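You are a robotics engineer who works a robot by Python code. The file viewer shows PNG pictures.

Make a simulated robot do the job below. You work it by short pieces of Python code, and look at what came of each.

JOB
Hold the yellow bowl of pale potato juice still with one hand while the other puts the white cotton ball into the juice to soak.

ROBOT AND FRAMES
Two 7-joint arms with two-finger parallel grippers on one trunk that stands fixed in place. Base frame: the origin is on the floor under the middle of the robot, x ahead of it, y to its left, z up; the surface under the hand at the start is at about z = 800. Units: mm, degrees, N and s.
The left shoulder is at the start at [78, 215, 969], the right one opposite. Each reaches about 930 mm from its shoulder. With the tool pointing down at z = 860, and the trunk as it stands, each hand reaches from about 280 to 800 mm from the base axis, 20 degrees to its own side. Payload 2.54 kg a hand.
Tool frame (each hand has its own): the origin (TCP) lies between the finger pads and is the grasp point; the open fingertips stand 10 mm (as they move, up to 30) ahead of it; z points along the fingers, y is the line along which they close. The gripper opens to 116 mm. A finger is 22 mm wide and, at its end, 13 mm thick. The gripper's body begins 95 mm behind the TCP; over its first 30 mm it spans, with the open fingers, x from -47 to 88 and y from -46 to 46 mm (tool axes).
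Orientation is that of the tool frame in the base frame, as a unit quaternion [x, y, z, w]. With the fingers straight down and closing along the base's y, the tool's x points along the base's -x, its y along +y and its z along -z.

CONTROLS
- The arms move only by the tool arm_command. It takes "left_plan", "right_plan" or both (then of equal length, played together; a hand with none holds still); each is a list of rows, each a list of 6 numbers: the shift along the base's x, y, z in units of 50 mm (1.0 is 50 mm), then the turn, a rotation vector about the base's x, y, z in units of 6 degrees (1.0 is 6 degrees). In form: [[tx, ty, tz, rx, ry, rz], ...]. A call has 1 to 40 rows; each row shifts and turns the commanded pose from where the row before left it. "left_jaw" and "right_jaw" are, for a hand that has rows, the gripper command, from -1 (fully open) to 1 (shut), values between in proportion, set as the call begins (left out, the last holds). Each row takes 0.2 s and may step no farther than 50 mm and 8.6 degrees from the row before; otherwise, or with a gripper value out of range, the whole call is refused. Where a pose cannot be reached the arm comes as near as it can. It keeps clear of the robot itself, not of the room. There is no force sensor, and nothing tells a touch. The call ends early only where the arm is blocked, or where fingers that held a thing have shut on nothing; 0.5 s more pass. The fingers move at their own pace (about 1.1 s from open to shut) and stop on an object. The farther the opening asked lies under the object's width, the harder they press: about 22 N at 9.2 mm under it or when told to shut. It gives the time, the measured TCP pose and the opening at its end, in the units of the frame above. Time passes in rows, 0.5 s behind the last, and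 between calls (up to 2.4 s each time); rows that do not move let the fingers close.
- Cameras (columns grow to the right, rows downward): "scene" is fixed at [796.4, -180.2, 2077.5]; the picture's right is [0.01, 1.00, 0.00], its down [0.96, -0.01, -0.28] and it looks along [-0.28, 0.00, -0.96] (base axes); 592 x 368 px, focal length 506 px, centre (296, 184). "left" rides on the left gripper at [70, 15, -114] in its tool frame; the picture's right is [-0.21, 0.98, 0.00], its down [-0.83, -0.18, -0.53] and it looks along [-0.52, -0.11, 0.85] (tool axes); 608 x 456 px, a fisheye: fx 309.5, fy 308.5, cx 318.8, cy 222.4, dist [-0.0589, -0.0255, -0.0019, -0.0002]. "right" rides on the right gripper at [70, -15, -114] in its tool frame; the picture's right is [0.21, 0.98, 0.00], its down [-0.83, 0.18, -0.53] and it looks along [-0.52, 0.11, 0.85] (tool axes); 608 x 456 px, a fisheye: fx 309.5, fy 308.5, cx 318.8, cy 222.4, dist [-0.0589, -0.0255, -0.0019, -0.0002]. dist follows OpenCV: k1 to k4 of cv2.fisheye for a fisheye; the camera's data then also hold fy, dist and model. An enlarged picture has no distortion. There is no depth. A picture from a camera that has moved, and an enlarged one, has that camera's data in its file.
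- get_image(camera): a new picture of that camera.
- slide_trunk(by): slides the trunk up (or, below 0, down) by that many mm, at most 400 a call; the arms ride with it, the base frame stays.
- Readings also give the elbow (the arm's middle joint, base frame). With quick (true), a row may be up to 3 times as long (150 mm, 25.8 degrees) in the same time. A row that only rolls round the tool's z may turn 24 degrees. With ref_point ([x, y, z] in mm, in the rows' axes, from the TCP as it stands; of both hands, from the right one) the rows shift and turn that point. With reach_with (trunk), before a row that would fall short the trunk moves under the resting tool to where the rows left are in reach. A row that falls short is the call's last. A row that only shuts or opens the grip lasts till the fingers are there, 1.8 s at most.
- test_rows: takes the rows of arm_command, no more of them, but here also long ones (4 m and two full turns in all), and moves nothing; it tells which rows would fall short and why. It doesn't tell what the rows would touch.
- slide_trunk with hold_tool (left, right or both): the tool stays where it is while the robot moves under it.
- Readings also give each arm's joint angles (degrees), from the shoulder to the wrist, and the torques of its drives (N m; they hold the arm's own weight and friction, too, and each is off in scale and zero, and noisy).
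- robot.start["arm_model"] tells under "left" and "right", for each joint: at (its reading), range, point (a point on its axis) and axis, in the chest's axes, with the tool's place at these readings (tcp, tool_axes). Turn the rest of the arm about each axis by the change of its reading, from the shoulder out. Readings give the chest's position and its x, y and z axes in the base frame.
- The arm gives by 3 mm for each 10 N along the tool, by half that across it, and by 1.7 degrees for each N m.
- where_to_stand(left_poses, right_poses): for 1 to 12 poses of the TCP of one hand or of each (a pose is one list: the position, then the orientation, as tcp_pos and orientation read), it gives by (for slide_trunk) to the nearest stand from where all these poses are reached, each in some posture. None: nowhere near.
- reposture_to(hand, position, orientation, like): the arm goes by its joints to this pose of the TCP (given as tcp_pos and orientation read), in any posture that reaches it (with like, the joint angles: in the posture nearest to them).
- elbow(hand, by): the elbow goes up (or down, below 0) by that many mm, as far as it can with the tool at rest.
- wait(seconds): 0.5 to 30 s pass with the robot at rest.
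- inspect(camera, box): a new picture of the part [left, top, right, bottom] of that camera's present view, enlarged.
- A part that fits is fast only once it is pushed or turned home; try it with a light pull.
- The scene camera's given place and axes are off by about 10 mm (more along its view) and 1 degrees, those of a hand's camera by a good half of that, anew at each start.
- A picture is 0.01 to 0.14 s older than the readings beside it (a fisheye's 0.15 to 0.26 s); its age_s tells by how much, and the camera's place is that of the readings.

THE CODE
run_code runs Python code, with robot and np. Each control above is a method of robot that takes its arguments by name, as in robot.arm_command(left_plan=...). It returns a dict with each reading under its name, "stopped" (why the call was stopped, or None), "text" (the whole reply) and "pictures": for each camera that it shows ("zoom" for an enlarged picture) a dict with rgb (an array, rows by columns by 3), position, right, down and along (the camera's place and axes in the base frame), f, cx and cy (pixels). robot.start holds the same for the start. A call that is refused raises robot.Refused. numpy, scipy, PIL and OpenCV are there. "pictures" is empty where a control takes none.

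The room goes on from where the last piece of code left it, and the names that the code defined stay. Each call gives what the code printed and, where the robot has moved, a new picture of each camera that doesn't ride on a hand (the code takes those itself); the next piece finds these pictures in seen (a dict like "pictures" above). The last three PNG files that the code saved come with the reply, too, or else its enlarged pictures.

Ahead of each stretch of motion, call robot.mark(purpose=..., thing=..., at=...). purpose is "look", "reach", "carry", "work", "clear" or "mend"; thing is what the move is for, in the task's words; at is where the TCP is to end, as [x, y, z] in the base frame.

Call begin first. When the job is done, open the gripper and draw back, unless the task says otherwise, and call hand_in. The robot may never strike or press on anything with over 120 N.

Request:
begin()

```text
The code runs in /workdir/runs/start0.
time_s: 0.0
left_tcp_pos: [481.5, 10.5, 1059.9]
left_orientation: [0.0, 1.0, -0.001, 0.001]
left_opening: 116.0
left_joint angles: [119.5, 16.3, -76.1, 79.2, -63.7, 115.2, -107.5]
left_joint torques: [16.25, 1.78, 6.92, -2.07, -0.03, -0.09, -0.08]
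left_elbow: [373.4, 296.4, 1144.5]
right_tcp_pos: [458.0, -485.2, 1101.9]
right_orientation: [0.001, 1.0, 0.0, 0.001]
right_opening: 115.9
right_joint angles: [126.8, -5.9, 78.2, 68.5, 58.5, 115.2, 106.3]
right_joint torques: [15.59, -3.81, -5.51, -3.51, 0.02, -0.04, 0.05]
right_elbow: [355.7, -195.5, 1183.6]
trunk travel left (down, up): [-206.0, 83.0]
chest position: [48.1, 0.1, 968.6]
chest axes: [[1.0, 0.0, 0.0], [0.0, 1.0, 0.0], [0.0, 0.0, 1.0]]
at 0 s; pictures: scene
```

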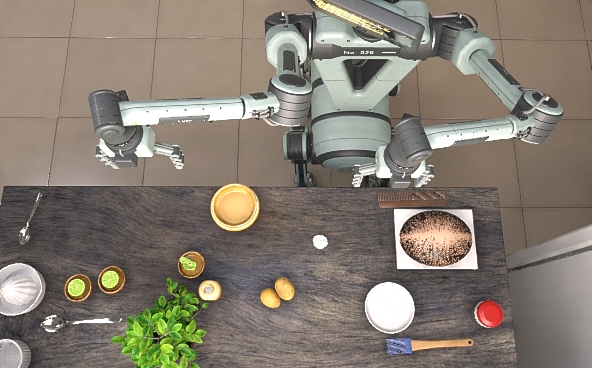

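```python
from PIL import Image
import cv2
print(robot.start.keys())
print({k:v for k,v in robot.start['pictures']['scene'].items() if k!='rgb'})
print(robot.start['arm_model'])
z=robot.inspect(camera='scene',box=[190,165,350,285])
Image.fromarray(z['pictures']['zoom']['rgb']).save('z.png')
print({k:v for k,v in z['pictures']['zoom'].items() if k!='rgb'})
L0=robot.get_image(camera='left');R0=robot.get_image(camera='right')
Image.fromarray(L0['pictures']['left']['rgb']).save('l.png')
Image.fromarray(R0['pictures']['right']['rgb']).save('r.png')
print({k:v for k,v in L0['pictures']['left'].items() if k!='rgb'})
print({k:v for k,v in R0['pictures']['right'].items() if k!='rgb'})
```

```text
dict_keys(['stopped', 'text', 'time_s', 'left_tcp_pos', 'left_orientation', 'left_opening', 'left_joint angles', 'left_joint torques', 'left_elbow', 'right_tcp_pos', 'right_orientation', 'right_opening', 'right_joint angles', 'right_joint torques', 'right_elbow', 'trunk travel left (down, up)', 'chest position', 'chest axes', 'pictures', 'arm_model'])
{'position': array([ 796.4, -180.2, 2077.5]), 'right': array([0.0125, 0.9999, 0.    ]), 'down': array([ 0.9604, -0.012 , -0.2782]), 'along': array([-0.2782,  0.0035, -0.9605]), 'f': 505.5, 'cx': 296.0, 'cy': 184.0, 'age_s': 0.083}
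{'left': {'at': [119.54, 16.3, -76.1, 79.25, -63.75, 115.16, -107.54], 'range': [[-66.0, 170.0], [-23.0, 147.0], [-147.0, 147.0], [2.0, 144.0], [-164.0, 164.0], [-115.0, 115.0], [-172.0, 172.0]], 'point': [[30.0, 150.6, 0.0], [30.0, 215.0, 0.0], [117.7, 244.5, 49.7], [324.6, 294.6, 172.5], [370.2, 209.7, 226.8], [433.2, 10.2, 325.2], [433.2, 10.2, 270.2]], 'axis': [[0.0, -1.0, 0.0], [-0.4931, 0.0, 0.87], [-0.835, -0.2807, -0.4733], [0.5373, -0.2306, -0.8112], [-0.2723, 0.8629, -0.4256], [0.9535, 0.3013, 0.0007], [-0.0009, 0.0003, 1.0]], 'slides': [False, False, False, False, False, False, False], 'tcp': [433.4, 10.1, 90.2], 'tool_axes': [[-1.0, 0.0001, -0.0009], [0.0001, 1.0, -0.0003], [0.0009, -0.0003, -1.0]]}, 'right': {'at': [126.85, -5.88, 78.23, 68.45, 58.5, 115.16, 106.25], 'range': [[-66.0, 170.0], [-23.0, 147.0], [-147.0, 147.0], [2.0, 144.0], [-164.0, 164.0], [-115.0, 115.0], [-172.0, 172.0]], 'point': [[30.0, -150.6, 0.0], [30.0, -215.0, 0.0], [113.6, -204.2, 62.6], [307.8, -198.6, 213.3], [350.4, -284.0, 269.2], [409.0, -484.7, 367.8], [409.0, -484.8, 312.8]], 'axis': [[0.0, -1.0, 0.0], [0.5997, 0.0, -0.8002], [0.796, 0.1024, 0.5966], [0.6038, -0.2029, -0.7709], [0.2532, -0.8681, 0.4268], [0.9599, 0.2802, 0.0004], [0.0009, -0.0017, -1.0]], 'slides': [False, False, False, False, False, False, False], 'tcp': [409.2, -485.1, 132.8], 'tool_axes': [[-1.0, -0.0003, -0.0009], [-0.0003, 1.0, -0.0017], [0.0009, -0.0017, -1.0]]}}
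{'position': array([ 796.4, -180.2, 2077.5]), 'right': array([0.0125, 0.9999, 0.    ]), 'down': array([ 0.9604, -0.012 , -0.2782]), 'along': array([-0.2782,  0.0035, -0.9605]), 'f': 1550.3, 'cx': 375.7, 'cy': 58.3, 'age_s': 0.083}
{'position': array([ 410.5,   26.1, 1174.9]), 'right': array([0.2151, 0.9766, 0.0013]), 'down': array([ 0.8256, -0.1826,  0.5339]), 'along': array([ 0.5216, -0.1137, -0.8456]), 'f': 309.5, 'cx': 318.8, 'cy': 222.4, 'fy': 308.5, 'dist': array([-0.0589, -0.0255, -0.0019, -0.0002]), 'model': 'fisheye', 'age_s': 0.192}
{'position': array([ 387. , -500.2, 1215.9]), 'right': array([-0.2136,  0.9769, -0.0022]), 'down': array([0.8247, 0.1816, 0.5357]), 'along': array([ 0.5237,  0.1126, -0.8445]), 'f': 309.5, 'cx': 318.8, 'cy': 222.4, 'fy': 308.5, 'dist': array([-0.0589, -0.0255, -0.0019, -0.0002]), 'model': 'fisheye', 'age_s': 0.239}
at 0 s; pictures: z.png, l.png, r.png
```

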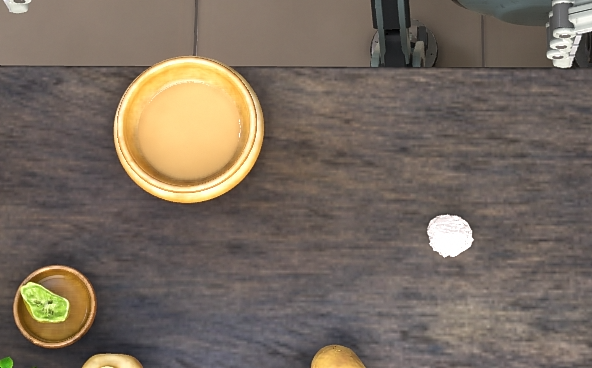

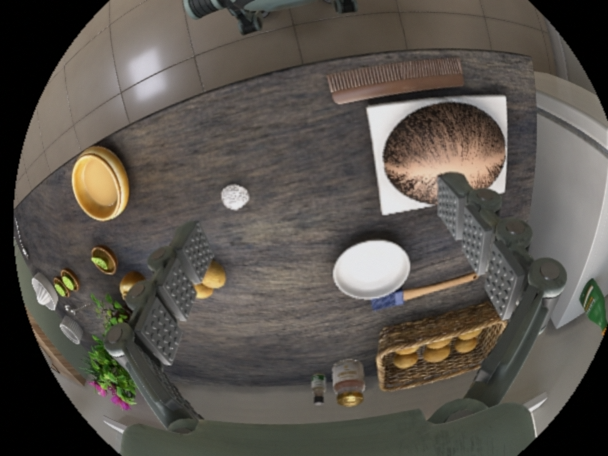

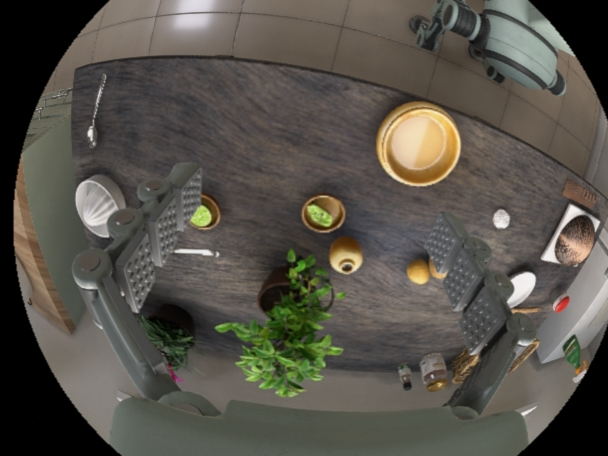

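```python
def ray(p,u,v):
    if p.get('model')=='fisheye':
        K=np.array([[p['f'],0,p['cx']],[0,p['fy'],p['cy']],[0,0,1.]])
        x,y=cv2.fisheye.undistortPoints(np.array([[[u,v]]],float),K,np.array(p['dist'],float))[0,0]
    else:
        x=(u-p['cx'])/p['f'];y=(v-p['cy'])/p.get('fy',p['f'])
    d=x*np.array(p['right'])+y*np.array(p['down'])+np.array(p['along'])
    return np.array(p['position'],float),d/np.linalg.norm(d)
def atz(p,u,v,z):
    o,d=ray(p,u,v);return o+d*(z-o[2])/d[2]
def proj(p,P):
    P=np.atleast_2d(P)-np.array(p['position'])
    c=np.stack([P@p['right'],P@p['down'],P@p['along']],1)
    if p.get('model')=='fisheye':
        r=np.hypot(c[:,0],c[:,1]);th=np.arctan2(r,c[:,2]);k=p['dist']
        td=th*(1+k[0]*th**2+k[1]*th**4+k[2]*th**6+k[3]*th**8)
        return np.stack([p['cx']+p['f']*td*c[:,0]/r,p['cy']+p['fy']*td*c[:,1]/r],1)
    return np.stack([p['cx']+p['f']*c[:,0]/c[:,2],p['cy']+p.get('fy',p['f'])*c[:,1]/c[:,2]],1)
def tri(rs):
    A=np.zeros((3,3));b=np.zeros(3)
    for o,d in rs:
        M=np.eye(3)-np.outer(d,d);A+=M;b+=M@o
    x=np.linalg.solve(A,b)
    return x,[np.linalg.norm(np.cross(x-o,d)) for o,d in rs]
def zoom(cam,box,name):
    p=robot.inspect(camera=cam,box=box)['pictures']['zoom']
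    Image.fromarray(p['rgb']).save(name);print(name,p['rgb'].shape,{k:v for k,v in p.items() if k!='rgb'});return p
zs=zoom('scene',[185,177,285,239],'zs.png')
zl=zoom('left',[45,135,165,230],'zl.png')
zr=zoom('right',[355,92,485,195],'zr.png')
```

```text
zs.png (368, 592, 3) {'position': array([ 796.4, -180.2, 2077.5]), 'right': array([0.0125, 0.9999, 0.    ]), 'down': array([ 0.9604, -0.012 , -0.2782]), 'along': array([-0.2782,  0.0035, -0.9605]), 'f': 2992.8, 'cx': 657.1, 'cy': 41.9, 'age_s': 0.083}
zl.png (608, 608, 3) {'position': array([ 410.5,   26.1, 1174.9]), 'right': array([0.2151, 0.9766, 0.0013]), 'down': array([ 0.8256, -0.1826,  0.5339]), 'along': array([ 0.5216, -0.1137, -0.8456]), 'f': 603.4, 'cx': 941.9, 'cy': 442.7, 'age_s': 0.192}
zr.png (608, 608, 3) {'position': array([ 387. , -500.2, 1215.9]), 'right': array([-0.2136,  0.9769, -0.0022]), 'down': array([0.8247, 0.1816, 0.5357]), 'along': array([ 0.5237,  0.1126, -0.8445]), 'f': 1093.4, 'cx': -129.4, 'cy': 643.1, 'age_s': 0.239}
at 0 s; pictures: zs.png, zl.png, zr.png
```

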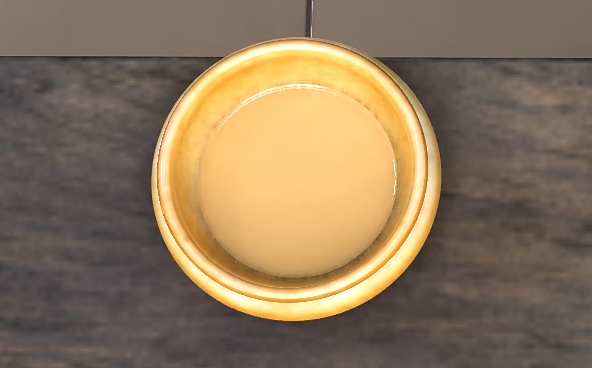

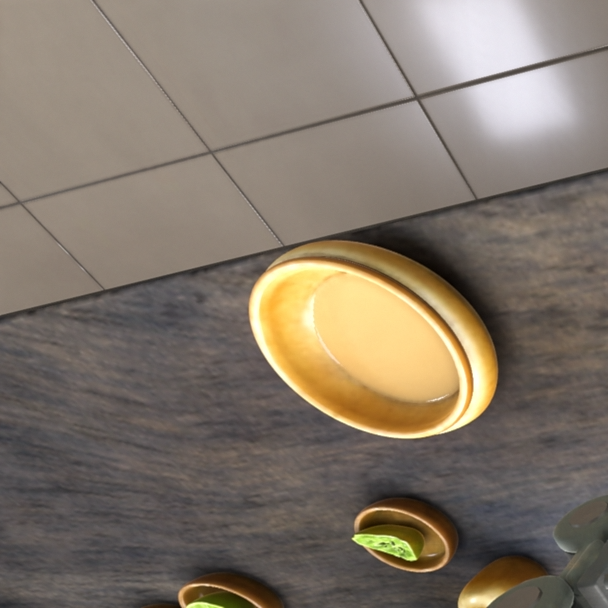

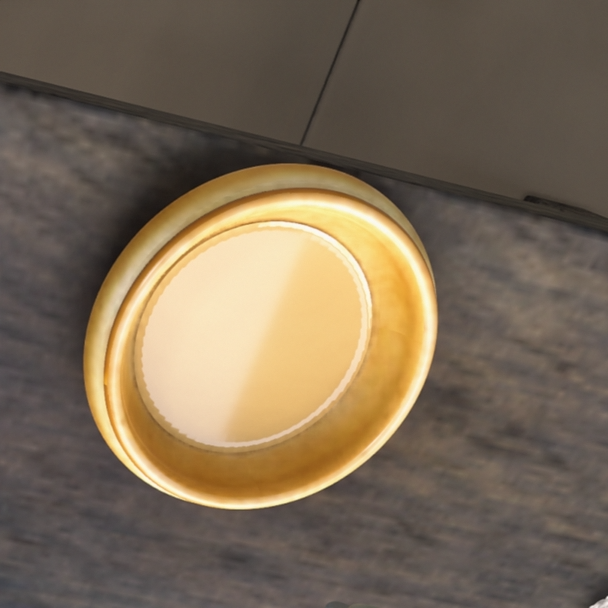

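```python
from scipy.optimize import least_squares
rim_s=[(293,39),(158,170),(293,302),(427,170),(197,76),(387,76),(198,264),(387,263)]
rim_l=[(249,310),(305,258),(472,385),(410,438),(380,277),(440,325),(300,395),(350,426)]
rim_r=[(105,385),(290,188),(437,318),(235,509),(175,240),(380,213),(370,457),(140,473)]
def circfit(P):
    r=least_squares(lambda x:np.hypot(P[:,0]-x[0],P[:,1]-x[1])-x[2],[P[:,0].mean(),P[:,1].mean(),50]);return r.x.round(1),np.std(r.fun).round(2)
for z in (820,830,840,850,860):
    print(z,[circfit(np.array([atz(p,u,v,z) for u,v in pts])) for p,pts in ((zs,rim_s),(zl,rim_l),(zr,rim_r))])
cs=zoom('scene',[290,223,350,261],'zs2.png')
cl=zoom('left',[195,156,275,236],'zl2.png')
cr=zoom('right',[461,178,541,258],'zr2.png')
```

```text
820 [(array([ 487.1, -334. ,   58.4]), np.float64(0.74)), (array([ 486.5, -367.3,   62.3]), np.float64(0.73)), (array([ 481.4, -330.7,   59.8]), np.float64(0.39))]
830 [(array([ 489.6, -332.8,   57.9]), np.float64(0.73)), (array([ 484.3, -356.2,   60.6]), np.float64(0.71)), (array([ 479. , -334.9,   58.2]), np.float64(0.38))]
840 [(array([ 492. , -331.5,   57.4]), np.float64(0.72)), (array([ 482.2, -345.1,   58.8]), np.float64(0.69)), (array([ 476.6, -339.2,   56.7]), np.float64(0.37))]
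850 [(array([ 494.5, -330.3,   57. ]), np.float64(0.72)), (array([ 480.1, -334. ,   57.1]), np.float64(0.67)), (array([ 474.2, -343.5,   55.2]), np.float64(0.36))]
860 [(array([ 496.9, -329.1,   56.5]), np.float64(0.71)), (array([ 477.9, -322.9,   55.3]), np.float64(0.65)), (array([ 471.9, -347.8,   53.7]), np.float64(0.35))]
zs2.png (368, 592, 3) {'position': array([ 796.4, -180.2, 2077.5]), 'right': array([0.0125, 0.9999, 0.    ]), 'down': array([ 0.9604, -0.012 , -0.2782]), 'along': array([-0.2782,  0.0035, -0.9605]), 'f': 4895.7, 'cx': 63.6, 'cy': -377.7, 'age_s': 0.083}
zl2.png (608, 608, 3) {'position': array([ 410.5,   26.1, 1174.9]), 'right': array([0.2151, 0.9766, 0.0013]), 'down': array([ 0.8256, -0.1826,  0.5339]), 'along': array([ 0.5216, -0.1137, -0.8456]), 'f': 2066.9, 'cx': 903.0, 'cy': 498.5, 'age_s': 0.192}
zr2.png (608, 608, 3) {'position': array([ 387. , -500.2, 1215.9]), 'right': array([-0.2136,  0.9769, -0.0022]), 'down': array([0.8247, 0.1816, 0.5357]), 'along': array([ 0.5237,  0.1126, -0.8445]), 'f': 1382.4, 'cx': -695.4, 'cy': 330.1, 'age_s': 0.239}
at 0 s; pictures: zs2.png, zl2.png, zr2.png
```

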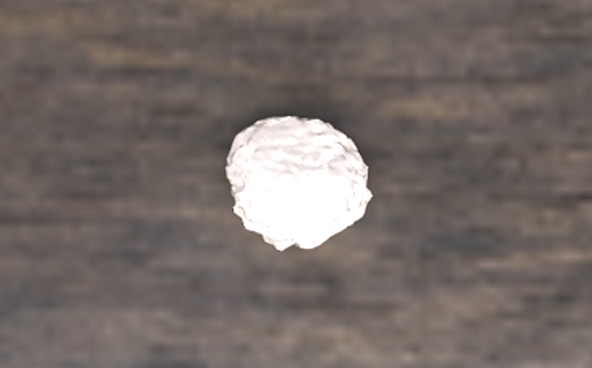

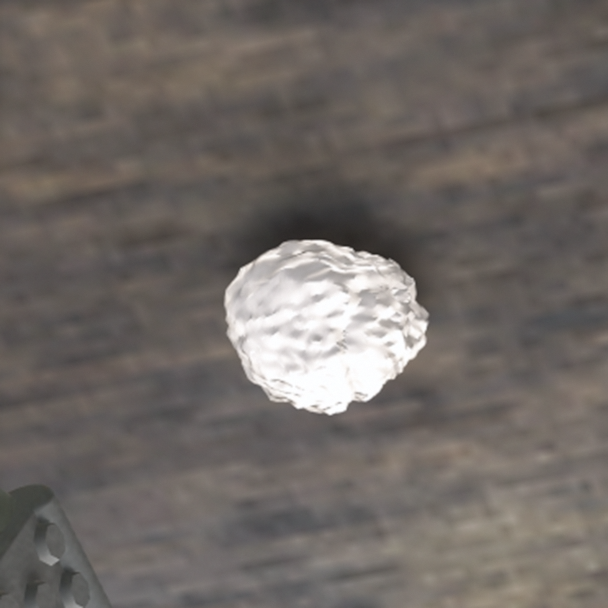

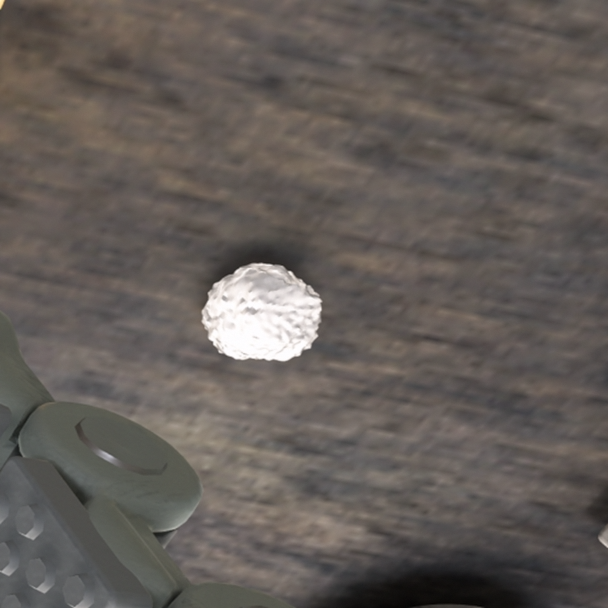

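```python
rs=[ray(cs,298,182),ray(cl,325,325),ray(cr,262,313)]
print(tri(rs),tri(rs[1:]))
for (o,d),p,w in zip(rs,(cs,cl,cr),((144,133),(200,172),(120,97))):
    P=tri(rs[1:])[0];dep=(P-o)@p['along'];print(np.array(w)*dep/p['f'], o+d*(815-o[2])/d[2])
j_s=[(199,180),(298,85),(397,180),(298,278)]
j_r=[(139,352),(278,222),(373,310),(228,448)]
j_l=[(312,310),(343,272),(425,403),(360,378),(328,347)]
for z in (810,815,820,825,830):
    print(z,[circfit(np.array([atz(p,u,v,z) for u,v in pts])) for p,pts in ((zs,j_s),(zl,j_l),(zr,j_r))])
g1=zoom('scene',[75,80,215,180],'g1.png')
g2=zoom('scene',[335,105,475,205],'g2.png')
g3=zoom('scene',[60,160,360,368],'g3.png')
```

```text
(array([ 572.55693494, -120.64573635,  804.03252485]), [np.float64(9.593257856066593), np.float64(7.30425314803994), np.float64(8.681734439932317)]) (array([ 565.58869498, -124.87065871,  811.11235406]), [np.float64(4.631694527849607), np.float64(4.631694527849946)])
[37.67203456 34.7943097 ] [ 582.90468565 -116.58286944  815.        ]
[39.25477387 33.75910553] [ 568.93771187 -123.98595115  815.        ]
[41.46112416 33.5144087 ] [ 558.88271969 -130.20550117  815.        ]
810 [(array([ 490.2, -332.6,   43.1]), np.float64(0.04)), (array([ 483. , -351.1,   45.6]), np.float64(0.52)), (array([ 477.3, -334.4,   42.7]), np.float64(0.22))]
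815 [(array([ 491.4, -332. ,   42.9]), np.float64(0.04)), (array([ 482. , -345.9,   45. ]), np.float64(0.52)), (array([ 476.2, -336.4,   42.2]), np.float64(0.21))]
820 [(array([ 492.6, -331.4,   42.8]), np.float64(0.04)), (array([ 481. , -340.7,   44.4]), np.float64(0.51)), (array([ 475.1, -338.5,   41.6]), np.float64(0.21))]
825 [(array([ 493.8, -330.8,   42.6]), np.float64(0.04)), (array([ 480. , -335.6,   43.7]), np.float64(0.5)), (array([ 474. , -340.5,   41.1]), np.float64(0.21))]
830 [(array([ 495. , -330.2,   42.4]), np.float64(0.04)), (array([ 479. , -330.4,   43.1]), np.float64(0.5)), (array([ 472.9, -342.6,   40.6]), np.float64(0.21))]
g1.png (368, 592, 3) {'position': array([ 796.4, -180.2, 2077.5]), 'right': array([0.0125, 0.9999, 0.    ]), 'down': array([ 0.9604, -0.012 , -0.2782]), 'along': array([-0.2782,  0.0035, -0.9605]), 'f': 1860.4, 'cx': 851.7, 'cy': 382.7, 'age_s': 0.083}
g2.png (368, 592, 3) {'position': array([ 796.4, -180.2, 2077.5]), 'right': array([0.0125, 0.9999, 0.    ]), 'down': array([ 0.9604, -0.012 , -0.2782]), 'along': array([-0.2782,  0.0035, -0.9605]), 'f': 1860.4, 'cx': -105.1, 'cy': 290.7, 'age_s': 0.083}
g3.png (368, 592, 3) {'position': array([ 796.4, -180.2, 2077.5]), 'right': array([0.0125, 0.9999, 0.    ]), 'down': array([ 0.9604, -0.012 , -0.2782]), 'along': array([-0.2782,  0.0035, -0.9605]), 'f': 894.4, 'cx': 448.2, 'cy': 42.5, 'age_s': 0.083}
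at 0 s; pictures: g1.png, g2.png, g3.png
```

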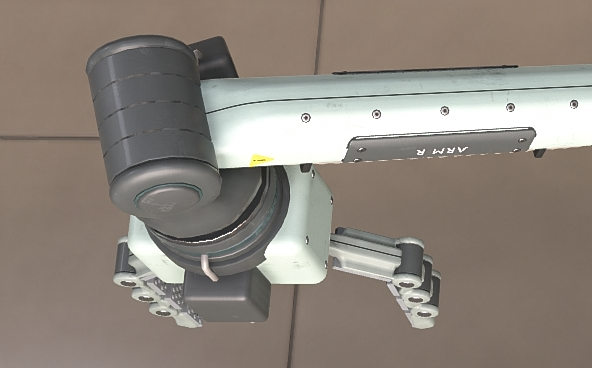

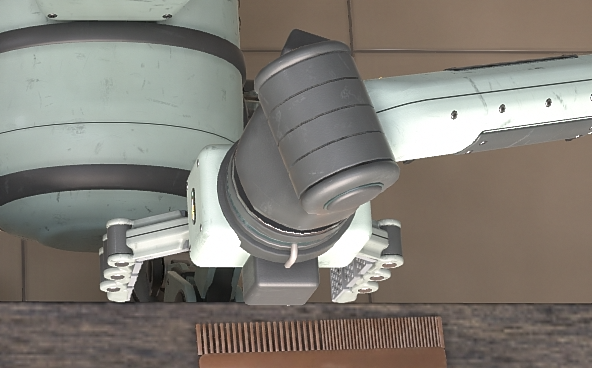

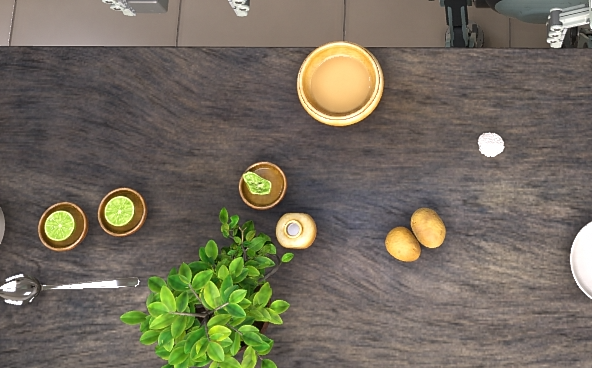

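```python
from scipy.spatial.transform import Rotation as Rot, Slerp
from scipy.interpolate import CubicSpline
DOWN=Rot.from_quat([0,1,0,0])
Rx=lambda a:Rot.from_euler('x',a,degrees=True)
Rz=lambda a:Rot.from_euler('z',a,degrees=True)
jaw=lambda w:float(1-w/58.)
def bez(pts,s):
    pts=[np.array(p,float) for p in pts]
    while len(pts)>1: pts=[a*(1-s)+b*s for a,b in zip(pts[:-1],pts[1:])]
    return pts[0]
def path(pts,R0,R1,n,ease=0.6):
    t=np.linspace(0,1,n+1);s=(1-ease)*t+ease*(3*t**2-2*t**3)
    sl=Slerp([0,1],Rot.concatenate([R0,R1]))
    return [(bez(pts,x),sl(min(1,max(0,x)))) for x in s]
def rows(ps):
    out=[list(map(float,np.r_[(b[0]-a[0])/50,(b[1]*a[1].inv()).as_rotvec(degrees=True)/6])) for a,b in zip(ps[:-1],ps[1:])]
    o=np.array(out);print('max step',(np.linalg.norm(o[:,:3],axis=1).max()*50).round(1),(np.linalg.norm(o[:,3:],axis=1).max()*6).round(1))
    return out
def pose(r,h): return np.array(r[h+'_tcp_pos'],float),Rot.from_quat(r[h+'_orientation'])
st=robot.start
pl,Rl=pose(st,'left');pr,Rr=pose(st,'right')
RL_pick=Rx(-10)*Rz(90)*DOWN; RL_put=Rx(-35)*Rz(90)*DOWN; RR=Rx(13)*DOWN
zl_=RL_pick.apply([0,0,1]);zr_=RR.apply([0,0,1])
ball=np.array([566,-124,814.]);rimtip=np.array([479,-390,831.])
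preL=ball-zl_*100;preR=rimtip-zr_*95
print(preL,preR)
l1=rows(path([pl,preL-zl_*60,preL],Rl,RL_pick,15));r1=rows(path([pr,preR-zr_*60,preR],Rr,RR,15))
gL=ball-zl_*20;gR=rimtip-zr_*28
l2=rows(path([preL,gL],RL_pick,RL_pick,4));r2=rows(path([preR,gR],RR,RR,4))
put=np.array([480,-332,836])-RL_put.apply([0,0,20])
l3=rows(path([gL,gL+[0,0,110],put+[0,20,110],put],RL_pick,RL_put,14));r3=[[0]*6]*14
print(robot.test_rows(left_plan=l1+l2+l3,right_plan=r1+r2+r3)['text'])
```

```text
[ 566.         -106.63518223  912.4807753 ] [ 479.         -411.37035016  923.56515615]
max step 20.3 7.8
max step 18.1 1.1
max step 24.5 0.0
max step 20.5 0.0
max step 28.9 2.3
every row is in reach
at 0 s; pictures: scene
```

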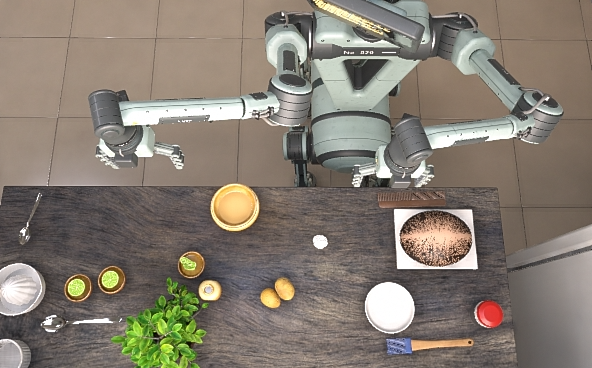

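```python
robot.mark(purpose='reach',thing='yellow bowl (right hand) and white cotton ball (left hand)',at=[float(x) for x in gR])
a=robot.arm_command(left_plan=l1,right_plan=r1,left_jaw=jaw(60),right_jaw=jaw(42))
print(a['text'])
def shot(cam,name=None):
    p=robot.get_image(camera=cam)['pictures'][cam]
    if name: Image.fromarray(p['rgb']).resize((p['rgb'].shape[1]*2,p['rgb'].shape[0]*2),Image.BICUBIC).save(name)
    return p
L1=shot('left','l.png');R1=shot('right','r.png')
```

```text
time_s: 3.5
left_tcp_pos: [564.9, -107.0, 912.0]
left_orientation: [-0.704, 0.705, -0.06, -0.064]
left_opening: 59.8
left_joint angles: [118.0, 4.8, -103.3, 69.5, -55.3, 81.9, -28.7]
left_joint torques: [18.57, 3.25, 7.16, -3.65, 0.22, -0.21, -0.12]
left_elbow: [388.0, 225.5, 1130.0]
right_tcp_pos: [477.4, -411.8, 923.8]
right_orientation: [-0.001, 0.994, 0.112, 0.0]
right_opening: 42.4
right_joint angles: [126.1, -14.7, 104.0, 92.9, 59.4, 97.7, 107.7]
right_joint torques: [16.11, -3.07, -6.29, -4.45, 0.13, 0.36, 0.03]
right_elbow: [356.7, -142.9, 1167.7]
left joints allow a turn about the tool's z of: [150.0, -220.0]
right joints allow a turn about the tool's z of: [70.0, -310.0]
trunk travel left (down, up): [-206.0, 83.0]
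chest position: [48.1, 0.1, 969.0]
chest axes: [[1.0, 0.0, 0.0001], [0.0, 1.0, 0.0], [-0.0001, 0.0, 1.0]]
at 4 s; pictures: scene, l.png, r.png
```

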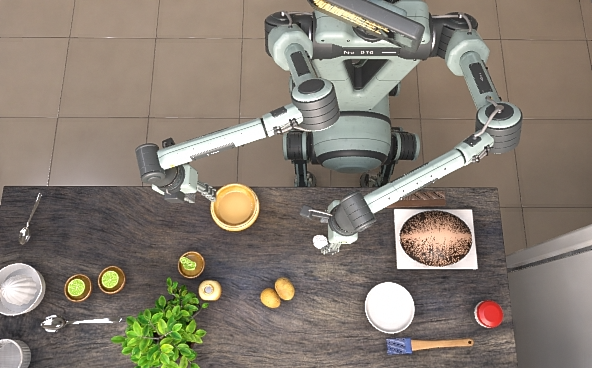

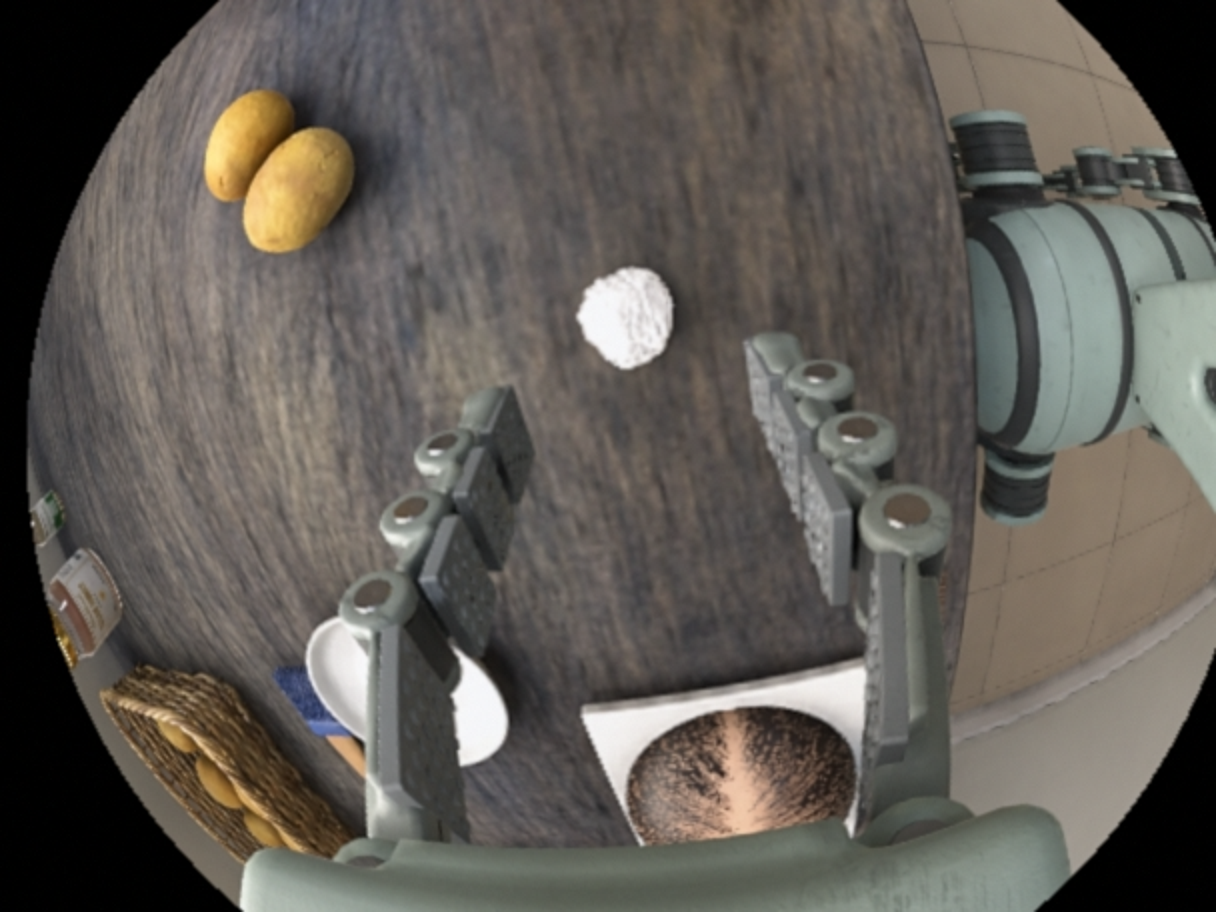

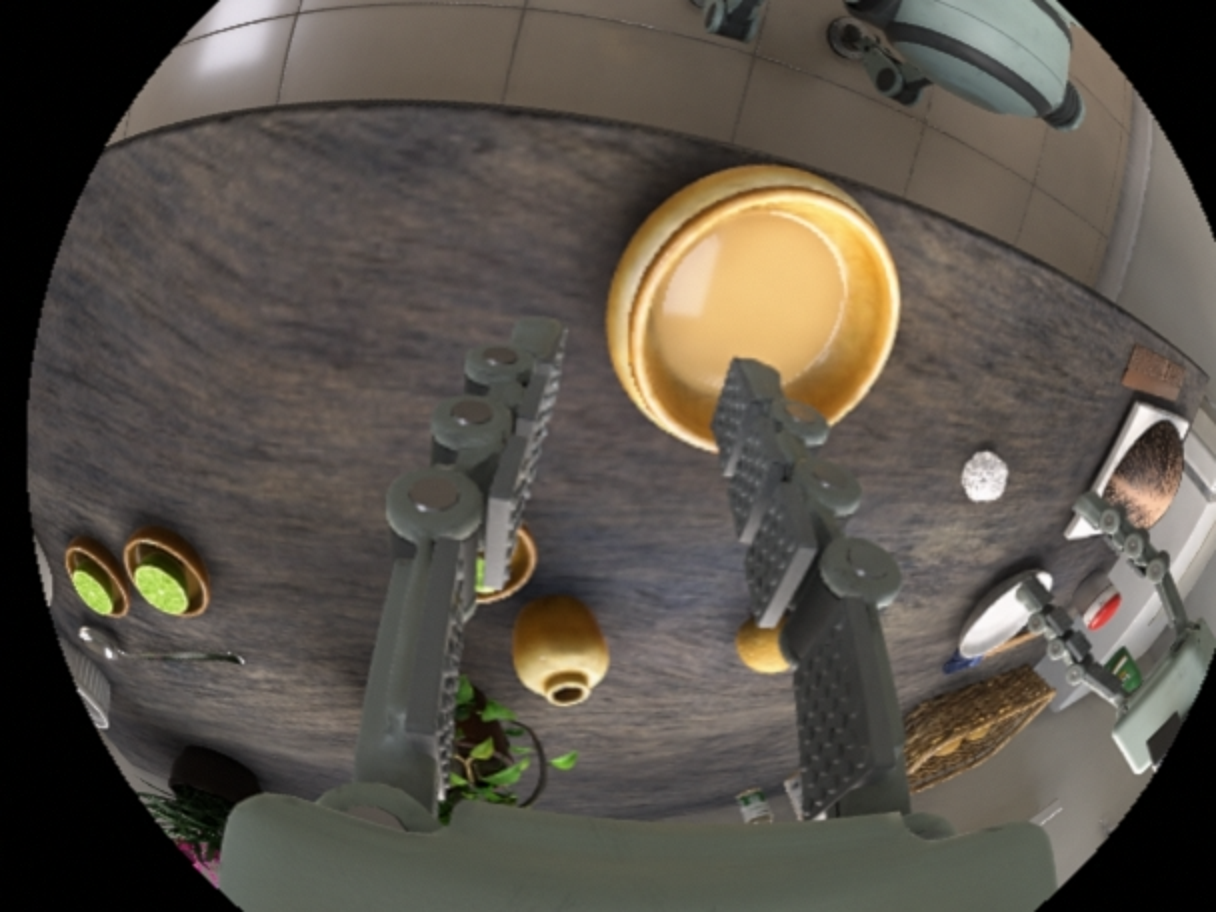

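```python
views={'L0':L0['pictures']['left'],'R0':R0['pictures']['right'],'L1':L1,'R1':R1,'S':robot.start['pictures']['scene']}
poses={'L0':pose(st,'left'),'R0':pose(st,'right'),'L1':pose(a,'left'),'R1':pose(a,'right')}
xs=np.arange(400,900,1.);ys=np.arange(-850,300,1.)
G=np.stack(list(np.meshgrid(xs,ys,indexing='ij'))+[np.full((len(xs),len(ys)),800.)],-1)
orth={}
for k,p in views.items():
    uv=proj(p,G.reshape(-1,3)).reshape(len(xs),len(ys),2).astype(np.float32)-0.5
    orth[k]=cv2.remap(p['rgb'],uv[...,0],uv[...,1],cv2.INTER_CUBIC)
Image.fromarray(np.vstack([np.hstack([orth['L0'],orth['R0']]),np.hstack([orth['L1'],orth['R1']])])).resize((1610,700)).save('o.png')
def hp(im):
    g=cv2.cvtColor(im,cv2.COLOR_RGB2GRAY).astype(np.float32);return cv2.GaussianBlur(g,(0,0),1.5)-cv2.GaussianBlur(g,(0,0),10)
H={k:hp(v) for k,v in orth.items()}
M=[]
import itertools
for A,B in itertools.combinations(views,2):
    n=0
    for i in range(60,len(xs)-55,25):
        for j in range(55,len(ys)-55,25):
            w=24;s=26
            if orth[A][i-w-4:i+w+4,j-w-4:j+w+4].max()>165: continue
            T=H[A][i-w:i+w+1,j-w:j+w+1]
            if T.std()<1: continue
            c=cv2.matchTemplate(H[B][i-w-s:i+w+s+1,j-w-s:j+w+s+1],T,cv2.TM_CCOEFF_NORMED)
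            ii,jj=np.unravel_index(c.argmax(),c.shape)
            if c.max()<0.8 or min(ii,jj)==0 or max(ii,jj)==2*s: continue
            di=ii-s+0.5*(c[ii-1,jj]-c[ii+1,jj])/(c[ii-1,jj]-2*c[ii,jj]+c[ii+1,jj]);dj=jj-s+0.5*(c[ii,jj-1]-c[ii,jj+1])/(c[ii,jj-1]-2*c[ii,jj]+c[ii,jj+1])
            M.append((A,B,G[i,j].copy(),G[i,j]+[di,dj,0]));n+=1
    d=np.array([m[3]-m[2] for m in M if m[0]==A and m[1]==B])
    print(A,B,n,np.median(d,0).round(1) if n else '')
fl=zoom('left',[215,115,435,275],'fl.png');fr=zoom('right',[235,70,465,270],'fr.png')
```

```text
L0 R0 165 [-7.7  9.1  0. ]
L0 L1 88 [ 0.2 11.1  0. ]
L0 R1 127 [-7.   4.7  0. ]
L0 S 200 [11.1  9.1  0. ]
R0 L1 67 [11.2  9.7  0. ]
R0 R1 165 [0.9 1.9 0. ]
R0 S 174 [14.7  5.5  0. ]
L1 R1 38 [-10.9  -9.9   0. ]
L1 S 91 [11.3 -2.6  0. ]
R1 S 114 [12.4  3.8  0. ]
fl.png (608, 608, 3) {'position': array([ 549.8, -155.6, 1037.2]), 'right': array([-0.9766,  0.2129, -0.0325]), 'down': array([0.1845, 0.9051, 0.3831]), 'along': array([ 0.111 ,  0.3681, -0.9231]), 'f': 767.3, 'cx': 284.5, 'cy': 383.4, 'age_s': 0.217}
fr.png (608, 608, 3) {'position': array([ 407.8, -452.3, 1031.1]), 'right': array([-0.2143,  0.9523,  0.2173]), 'down': array([0.8251, 0.0574, 0.562 ]), 'along': array([ 0.5227,  0.2998, -0.798 ]), 'f': 671.6, 'cx': 209.5, 'cy': 454.6, 'age_s': 0.231}
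at 4 s; pictures: o.png, fl.png, fr.png
```

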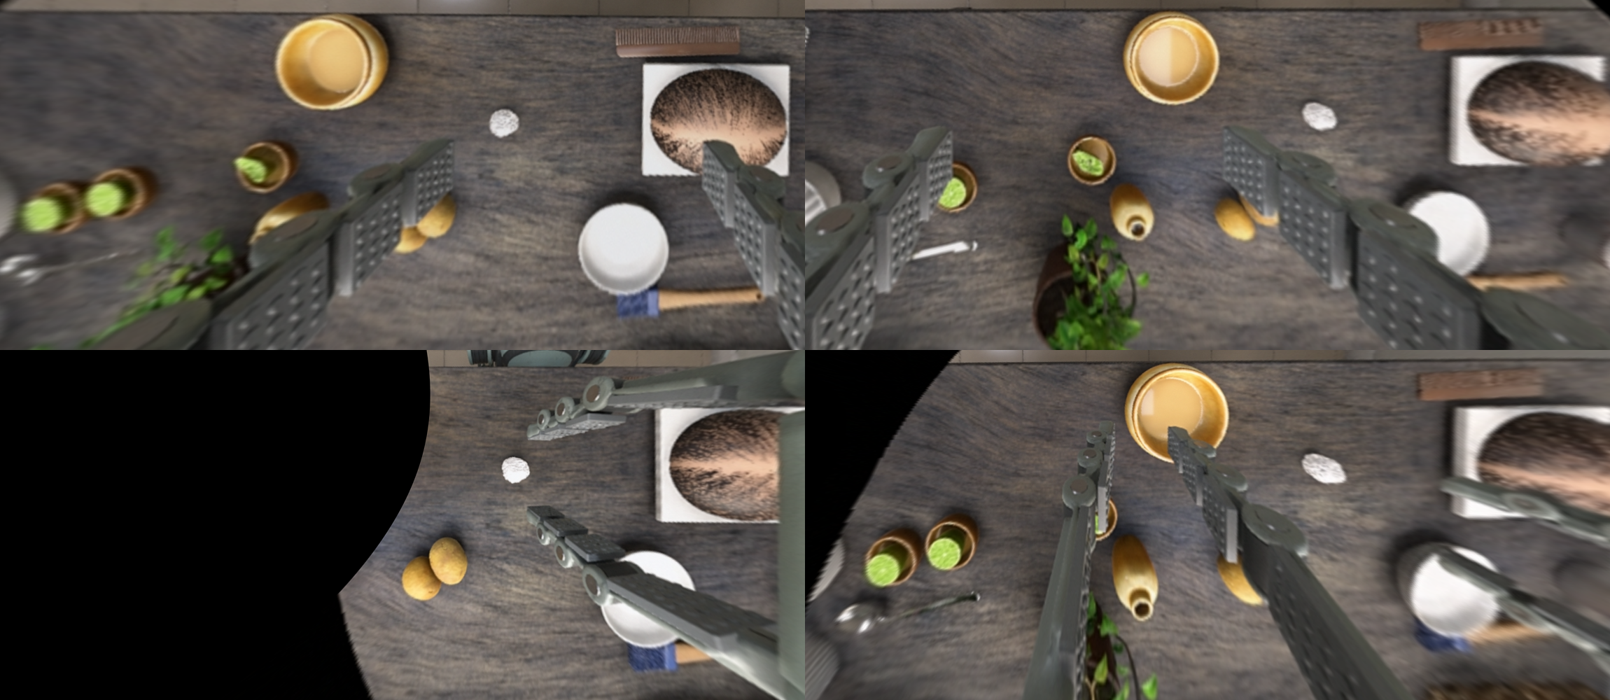

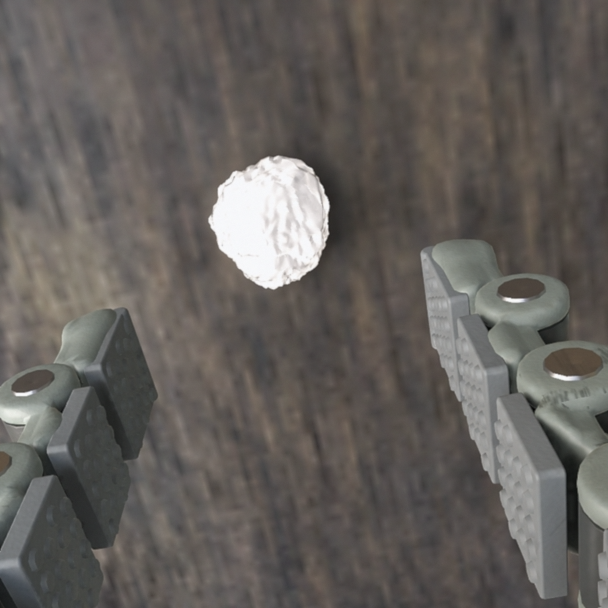

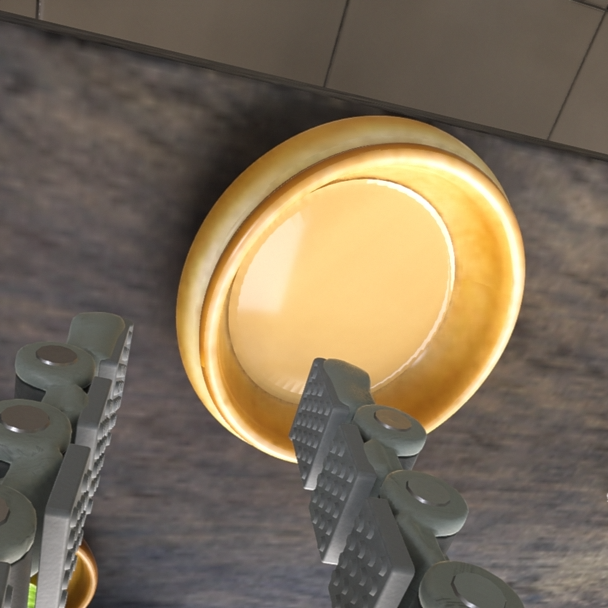

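```python
def Cm(p):
    C=np.stack([p['right'],p['down'],p['along']],1);u,_,v=np.linalg.svd(C);return u@v
ci={'L':0,'R':1,'S':2}
def corr(p,c,x=None):
    x=X if x is None else x
    e=x[6*ci[c]:6*ci[c]+6];C=Cm(p);C2=C@Rot.from_rotvec(e[3:],degrees=True).as_matrix()
    q=dict(p);q['position']=np.array(p['position'])+C@e[:3];q['right'],q['down'],q['along']=C2.T;return q
groups={}
for A,B,P,Q in M: groups.setdefault((A,B),[]).append((P,Q))
def hit(k,P,x):
    p=views[k];d=(P-p['position'])@Cm(p);q=corr(p,k[0],x);d=d@Cm(q).T;o=q['position']
    return o+d*((x[18]-o[2])/d[:,2])[:,None]
def res(x):
    r=[]
    for (A,B),v in groups.items():
        v=np.array(v);r.append((hit(A,v[:,0],x)-hit(B,v[:,1],x))[:,:2].ravel())
    r=np.concatenate(r);r=np.sign(r)*np.sqrt(np.log1p(r**2))*0.5
    return np.r_[r,x[:18]/np.array([3,3,4,.5,.5,.5]*2+[7,7,14,.8,.8,.8]),(x[18]-800)/10]
s=least_squares(res,np.r_[np.zeros(18),800]);X=s.x;print(X.round(2),np.median(abs(s.fun))*2)
rs=[ray(corr(cs,'S'),298,182),ray(corr(cl,'L'),325,325),ray(corr(cr,'R'),262,313),ray(corr(fl,'L'),271,221),ray(corr(R1,'R'),985/2,476/2)]
print('ball',tri(rs))
rim_f=[(201,345),(390,143),(525,270),(290,461),(250,225),(310,168),(480,170),(485,378),(225,422)]
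j_f=[(229,312),(365,179),(455,263),(290,402),(420,354)]
def cf3(sets,z0):
    def f(x):
        return np.concatenate([[np.hypot(*(atz(p,u,v,x[3])[:2]-x[:2]))-x[2] for u,v in pts] for p,pts in sets])
    r=least_squares(f,[480,-337,50,z0]);return r.x.round(1),r.fun.std().round(2)
print('rim',cf3([(corr(zs,'S'),rim_s),(corr(zl,'L'),rim_l),(corr(zr,'R'),rim_r),(corr(fr,'R'),rim_f)],845))
print('juice',cf3([(corr(zs,'S'),j_s),(corr(zl,'L'),j_l),(corr(zr,'R'),j_r),(corr(fr,'R'),j_f)],820))
def toolpt(p,ps,u,v,y):
    o,d=ray(p,u,v);o=ps[1].inv().apply(o-ps[0]);d=ps[1].inv().apply(d);return (o+d*(y-o[1])/d[1]).round(1)
def toolptx(p,ps,u,v,x):
    o,d=ray(p,u,v);o=ps[1].inv().apply(o-ps[0]);d=ps[1].inv().apply(d);return (o+d*(x-o[0])/d[0]).round(1)
for uv,y,x in (((127,308),-30,10),((158,395),-30,-10),((421,251),30,10),((432,345),30,-10)): print('L',toolpt(corr(fl,'L'),poses['L1'],*uv,y),toolptx(corr(fl,'L'),poses['L1'],*uv,x))
for uv,y,x in (((133,325),-21.2,10),((315,358),21.2,10),((290,435),21.2,-10)): print('R',toolpt(corr(fr,'R'),poses['R1'],*uv,y),toolptx(corr(fr,'R'),poses['R1'],*uv,x))
```

```text
[-4.8000e-01 -3.6700e+00 -1.5600e+00  1.8000e-01  7.6000e-01 -3.1000e-01
  1.4000e-01 -1.7500e+00 -2.1800e+00 -9.9000e-01  1.3000e-01  4.0000e-02
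 -8.0000e+00 -7.8500e+00  2.5700e+00  2.6000e-01  1.1000e-01 -1.0600e+00
  7.9947e+02] 0.2977837486739501
ball (array([ 566.74321189, -119.55250364,  810.89582436]), [np.float64(0.45522468074938743), np.float64(0.4335486701684165), np.float64(0.6772315815630091), np.float64(1.1911591162259956), np.float64(0.7385223721421049)])
rim (array([ 480.8, -336. ,   57.5,  840.4]), np.float64(0.61))
juice (array([ 480.5, -335.1,   42.9,  818.4]), np.float64(0.73))
L [  9.  -30.   31.1] [ 10.  -29.3  28.8]
L [-13.5 -30.   31.3] [-10.  -28.2  25.5]
L [17.1 30.  12.9] [10.  31.8 28.8]
L [-2.6 30.  13.3] [-10.   31.4  25.7]
R [ -8.6 -21.2  74.2] [ 10.  -20.   30.8]
R [14.3 21.2 22.8] [10.  24.  32.9]
R [-6.1 21.2 22.2] [-10.   23.1  29.1]
at 4 s; pictures: none, as the robot has not moved
```

```python
def tx(p,ps,u,v,x):
    o,d=ray(p,u,v);o=ps[1].inv().apply(o-ps[0]);d=ps[1].inv().apply(d);return o+d*(x-o[0])/d[0]
def res2(x):
    e=[]
    for p,c,k,uvs,zt in ((fl,'L','L1',((127,308),(421,251)),27),(fr,'R','R1',((133,325),(315,358)),29)):
        q=corr(p,c,x);A=tx(q,poses[k],*uvs[0],10.5);B=tx(q,poses[k],*uvs[1],10.5)
        e+=[(A[1]+B[1])/2/0.3,((A[2]+B[2])/2-zt)/2]
    return np.r_[res(x),e]
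s=least_squares(res2,X);X=s.x;np.set_printoptions(suppress=True);print(X.round(2),s.fun[-4:])
rs=[ray(corr(cs,'S'),298,182),ray(corr(cl,'L'),325,325),ray(corr(cr,'R'),262,313),ray(corr(fl,'L'),271,221),ray(corr(R1,'R'),985/2,476/2)]
ball=tri(rs)[0];print('ball',tri(rs))
print('rim',cf3([(corr(zs,'S'),rim_s),(corr(zl,'L'),rim_l),(corr(zr,'R'),rim_r),(corr(fr,'R'),rim_f)],845))
print('juice',cf3([(corr(zs,'S'),j_s),(corr(zl,'L'),j_l),(corr(zr,'R'),j_r),(corr(fr,'R'),j_f)],820))
print('bulge',cf3([(corr(zs,'S'),[(441,175),(298,321),(152,178)]),(corr(zl,'L'),[(497,368),(330,240),(420,268),(470,308)]),(corr(zr,'R'),[(84,360),(285,163),(150,220)]),(corr(fr,'R'),[(177,315),(370,116),(250,168),(205,222),(300,133)])],820))
print('inner rim',circfit(np.array([atz(corr(zs,'S'),u,v,840) for u,v in [(174,170),(293,54),(411,170),(293,288)]])))
for uv in ((209,221),(330,215),(275,156),(273,289)): print(atz(corr(fl,'L'),*uv,811).round(1))
br=zoom('right',[462,208,522,268],'br.png')
```

```text
[ -1.47  -4.31  -1.18   0.14   0.87  -0.43  -1.71  -1.67  -1.14  -1.02
   0.23  -0.07  -9.68  -7.46   1.66   0.24   0.14  -1.19 798.41] [2.1001982  1.07087889 0.44989262 0.03984686]
ball (array([ 567.26965545, -120.0214755 ,  809.82127845]), [np.float64(0.41396335811545704), np.float64(0.2850281013047691), np.float64(0.6748177897162544), np.float64(1.0289908269344348), np.float64(0.665477959683225)])
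rim (array([ 481.7, -337.1,   57.5,  839.3]), np.float64(0.6))
juice (array([ 481.4, -336.2,   42.9,  817.3]), np.float64(0.74))
bulge (array([ 481.7, -336.6,   62.2,  820.1]), np.float64(0.46))
inner rim (array([ 482.5, -336.8,   50.8]), np.float64(0.45))
[ 585.1 -124.8  811. ]
[ 550.  -119.6  811. ]
[ 562.3 -139.   811. ]
[ 570.9 -101.1  811. ]
br.png (608, 608, 3) {'position': array([ 407.8, -452.3, 1031.1]), 'right': array([-0.2143,  0.9523,  0.2173]), 'down': array([0.8251, 0.0574, 0.562 ]), 'along': array([ 0.5227,  0.2998, -0.798 ]), 'f': 1962.5, 'cx': -996.4, 'cy': 179.5, 'age_s': 0.231}
at 4 s; pictures: br.png
```

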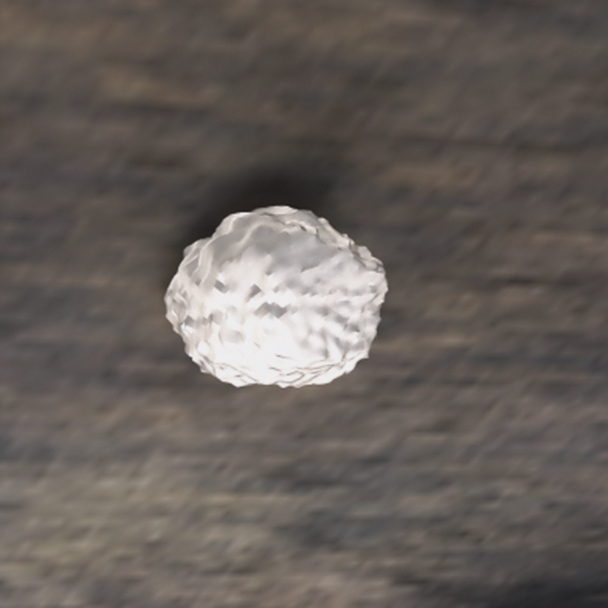

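```python
pl,Rl=pose(a,'left');pr,Rr=pose(a,'right')
gL=np.array([567.6,-121,806])-zl_*30;gR=np.array([481.5,-390,826.5])-zr_*30
print(gL,gR)
l2=rows(path([pl,gL-zl_*35,gL],Rl,RL_pick,7));r2=rows(path([pr,gR-zr_*30,gR],Rr,RR,7))
robot.mark(purpose='reach',thing='yellow bowl (right hand) and white cotton ball (left hand)',at=[float(x) for x in gR])
b=robot.arm_command(left_plan=l2,right_plan=r2)
print(b['text'])
L2=shot('left','l.png');R2=shot('right','r.png')
```

```text
[ 567.6        -115.79055467  835.54423259] [ 481.5        -396.74853163  855.73110194]
max step 14.2 0.1
max step 12.9 0.0
time_s: 5.4
left_tcp_pos: [568.7, -115.0, 835.8]
left_orientation: [-0.703, 0.706, -0.063, -0.06]
left_opening: 59.8
left_joint angles: [112.5, 4.5, -106.3, 73.4, -60.0, 74.5, -26.8]
left_joint torques: [18.57, 2.81, 7.46, -3.1, 0.06, -0.25, -0.07]
left_elbow: [405.5, 222.8, 1099.3]
right_tcp_pos: [483.4, -394.3, 856.1]
right_orientation: [0.0, 0.994, 0.111, 0.0]
right_opening: 42.4
right_joint angles: [121.5, -17.1, 108.3, 98.5, 64.6, 91.1, 106.1]
right_joint torques: [15.99, -2.56, -6.36, -3.62, 0.18, 0.3, -0.05]
right_elbow: [369.9, -130.0, 1142.9]
left joints allow a turn about the tool's z of: [150.0, -220.0]
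right joints allow a turn about the tool's z of: [70.0, -300.0]
trunk travel left (down, up): [-206.0, 83.0]
chest position: [47.0, -0.8, 967.5]
chest axes: [[1.0, 0.0, 0.0001], [0.0, 1.0, 0.0], [-0.0001, 0.0, 1.0]]
at 5 s; pictures: scene, l.png, r.png
```

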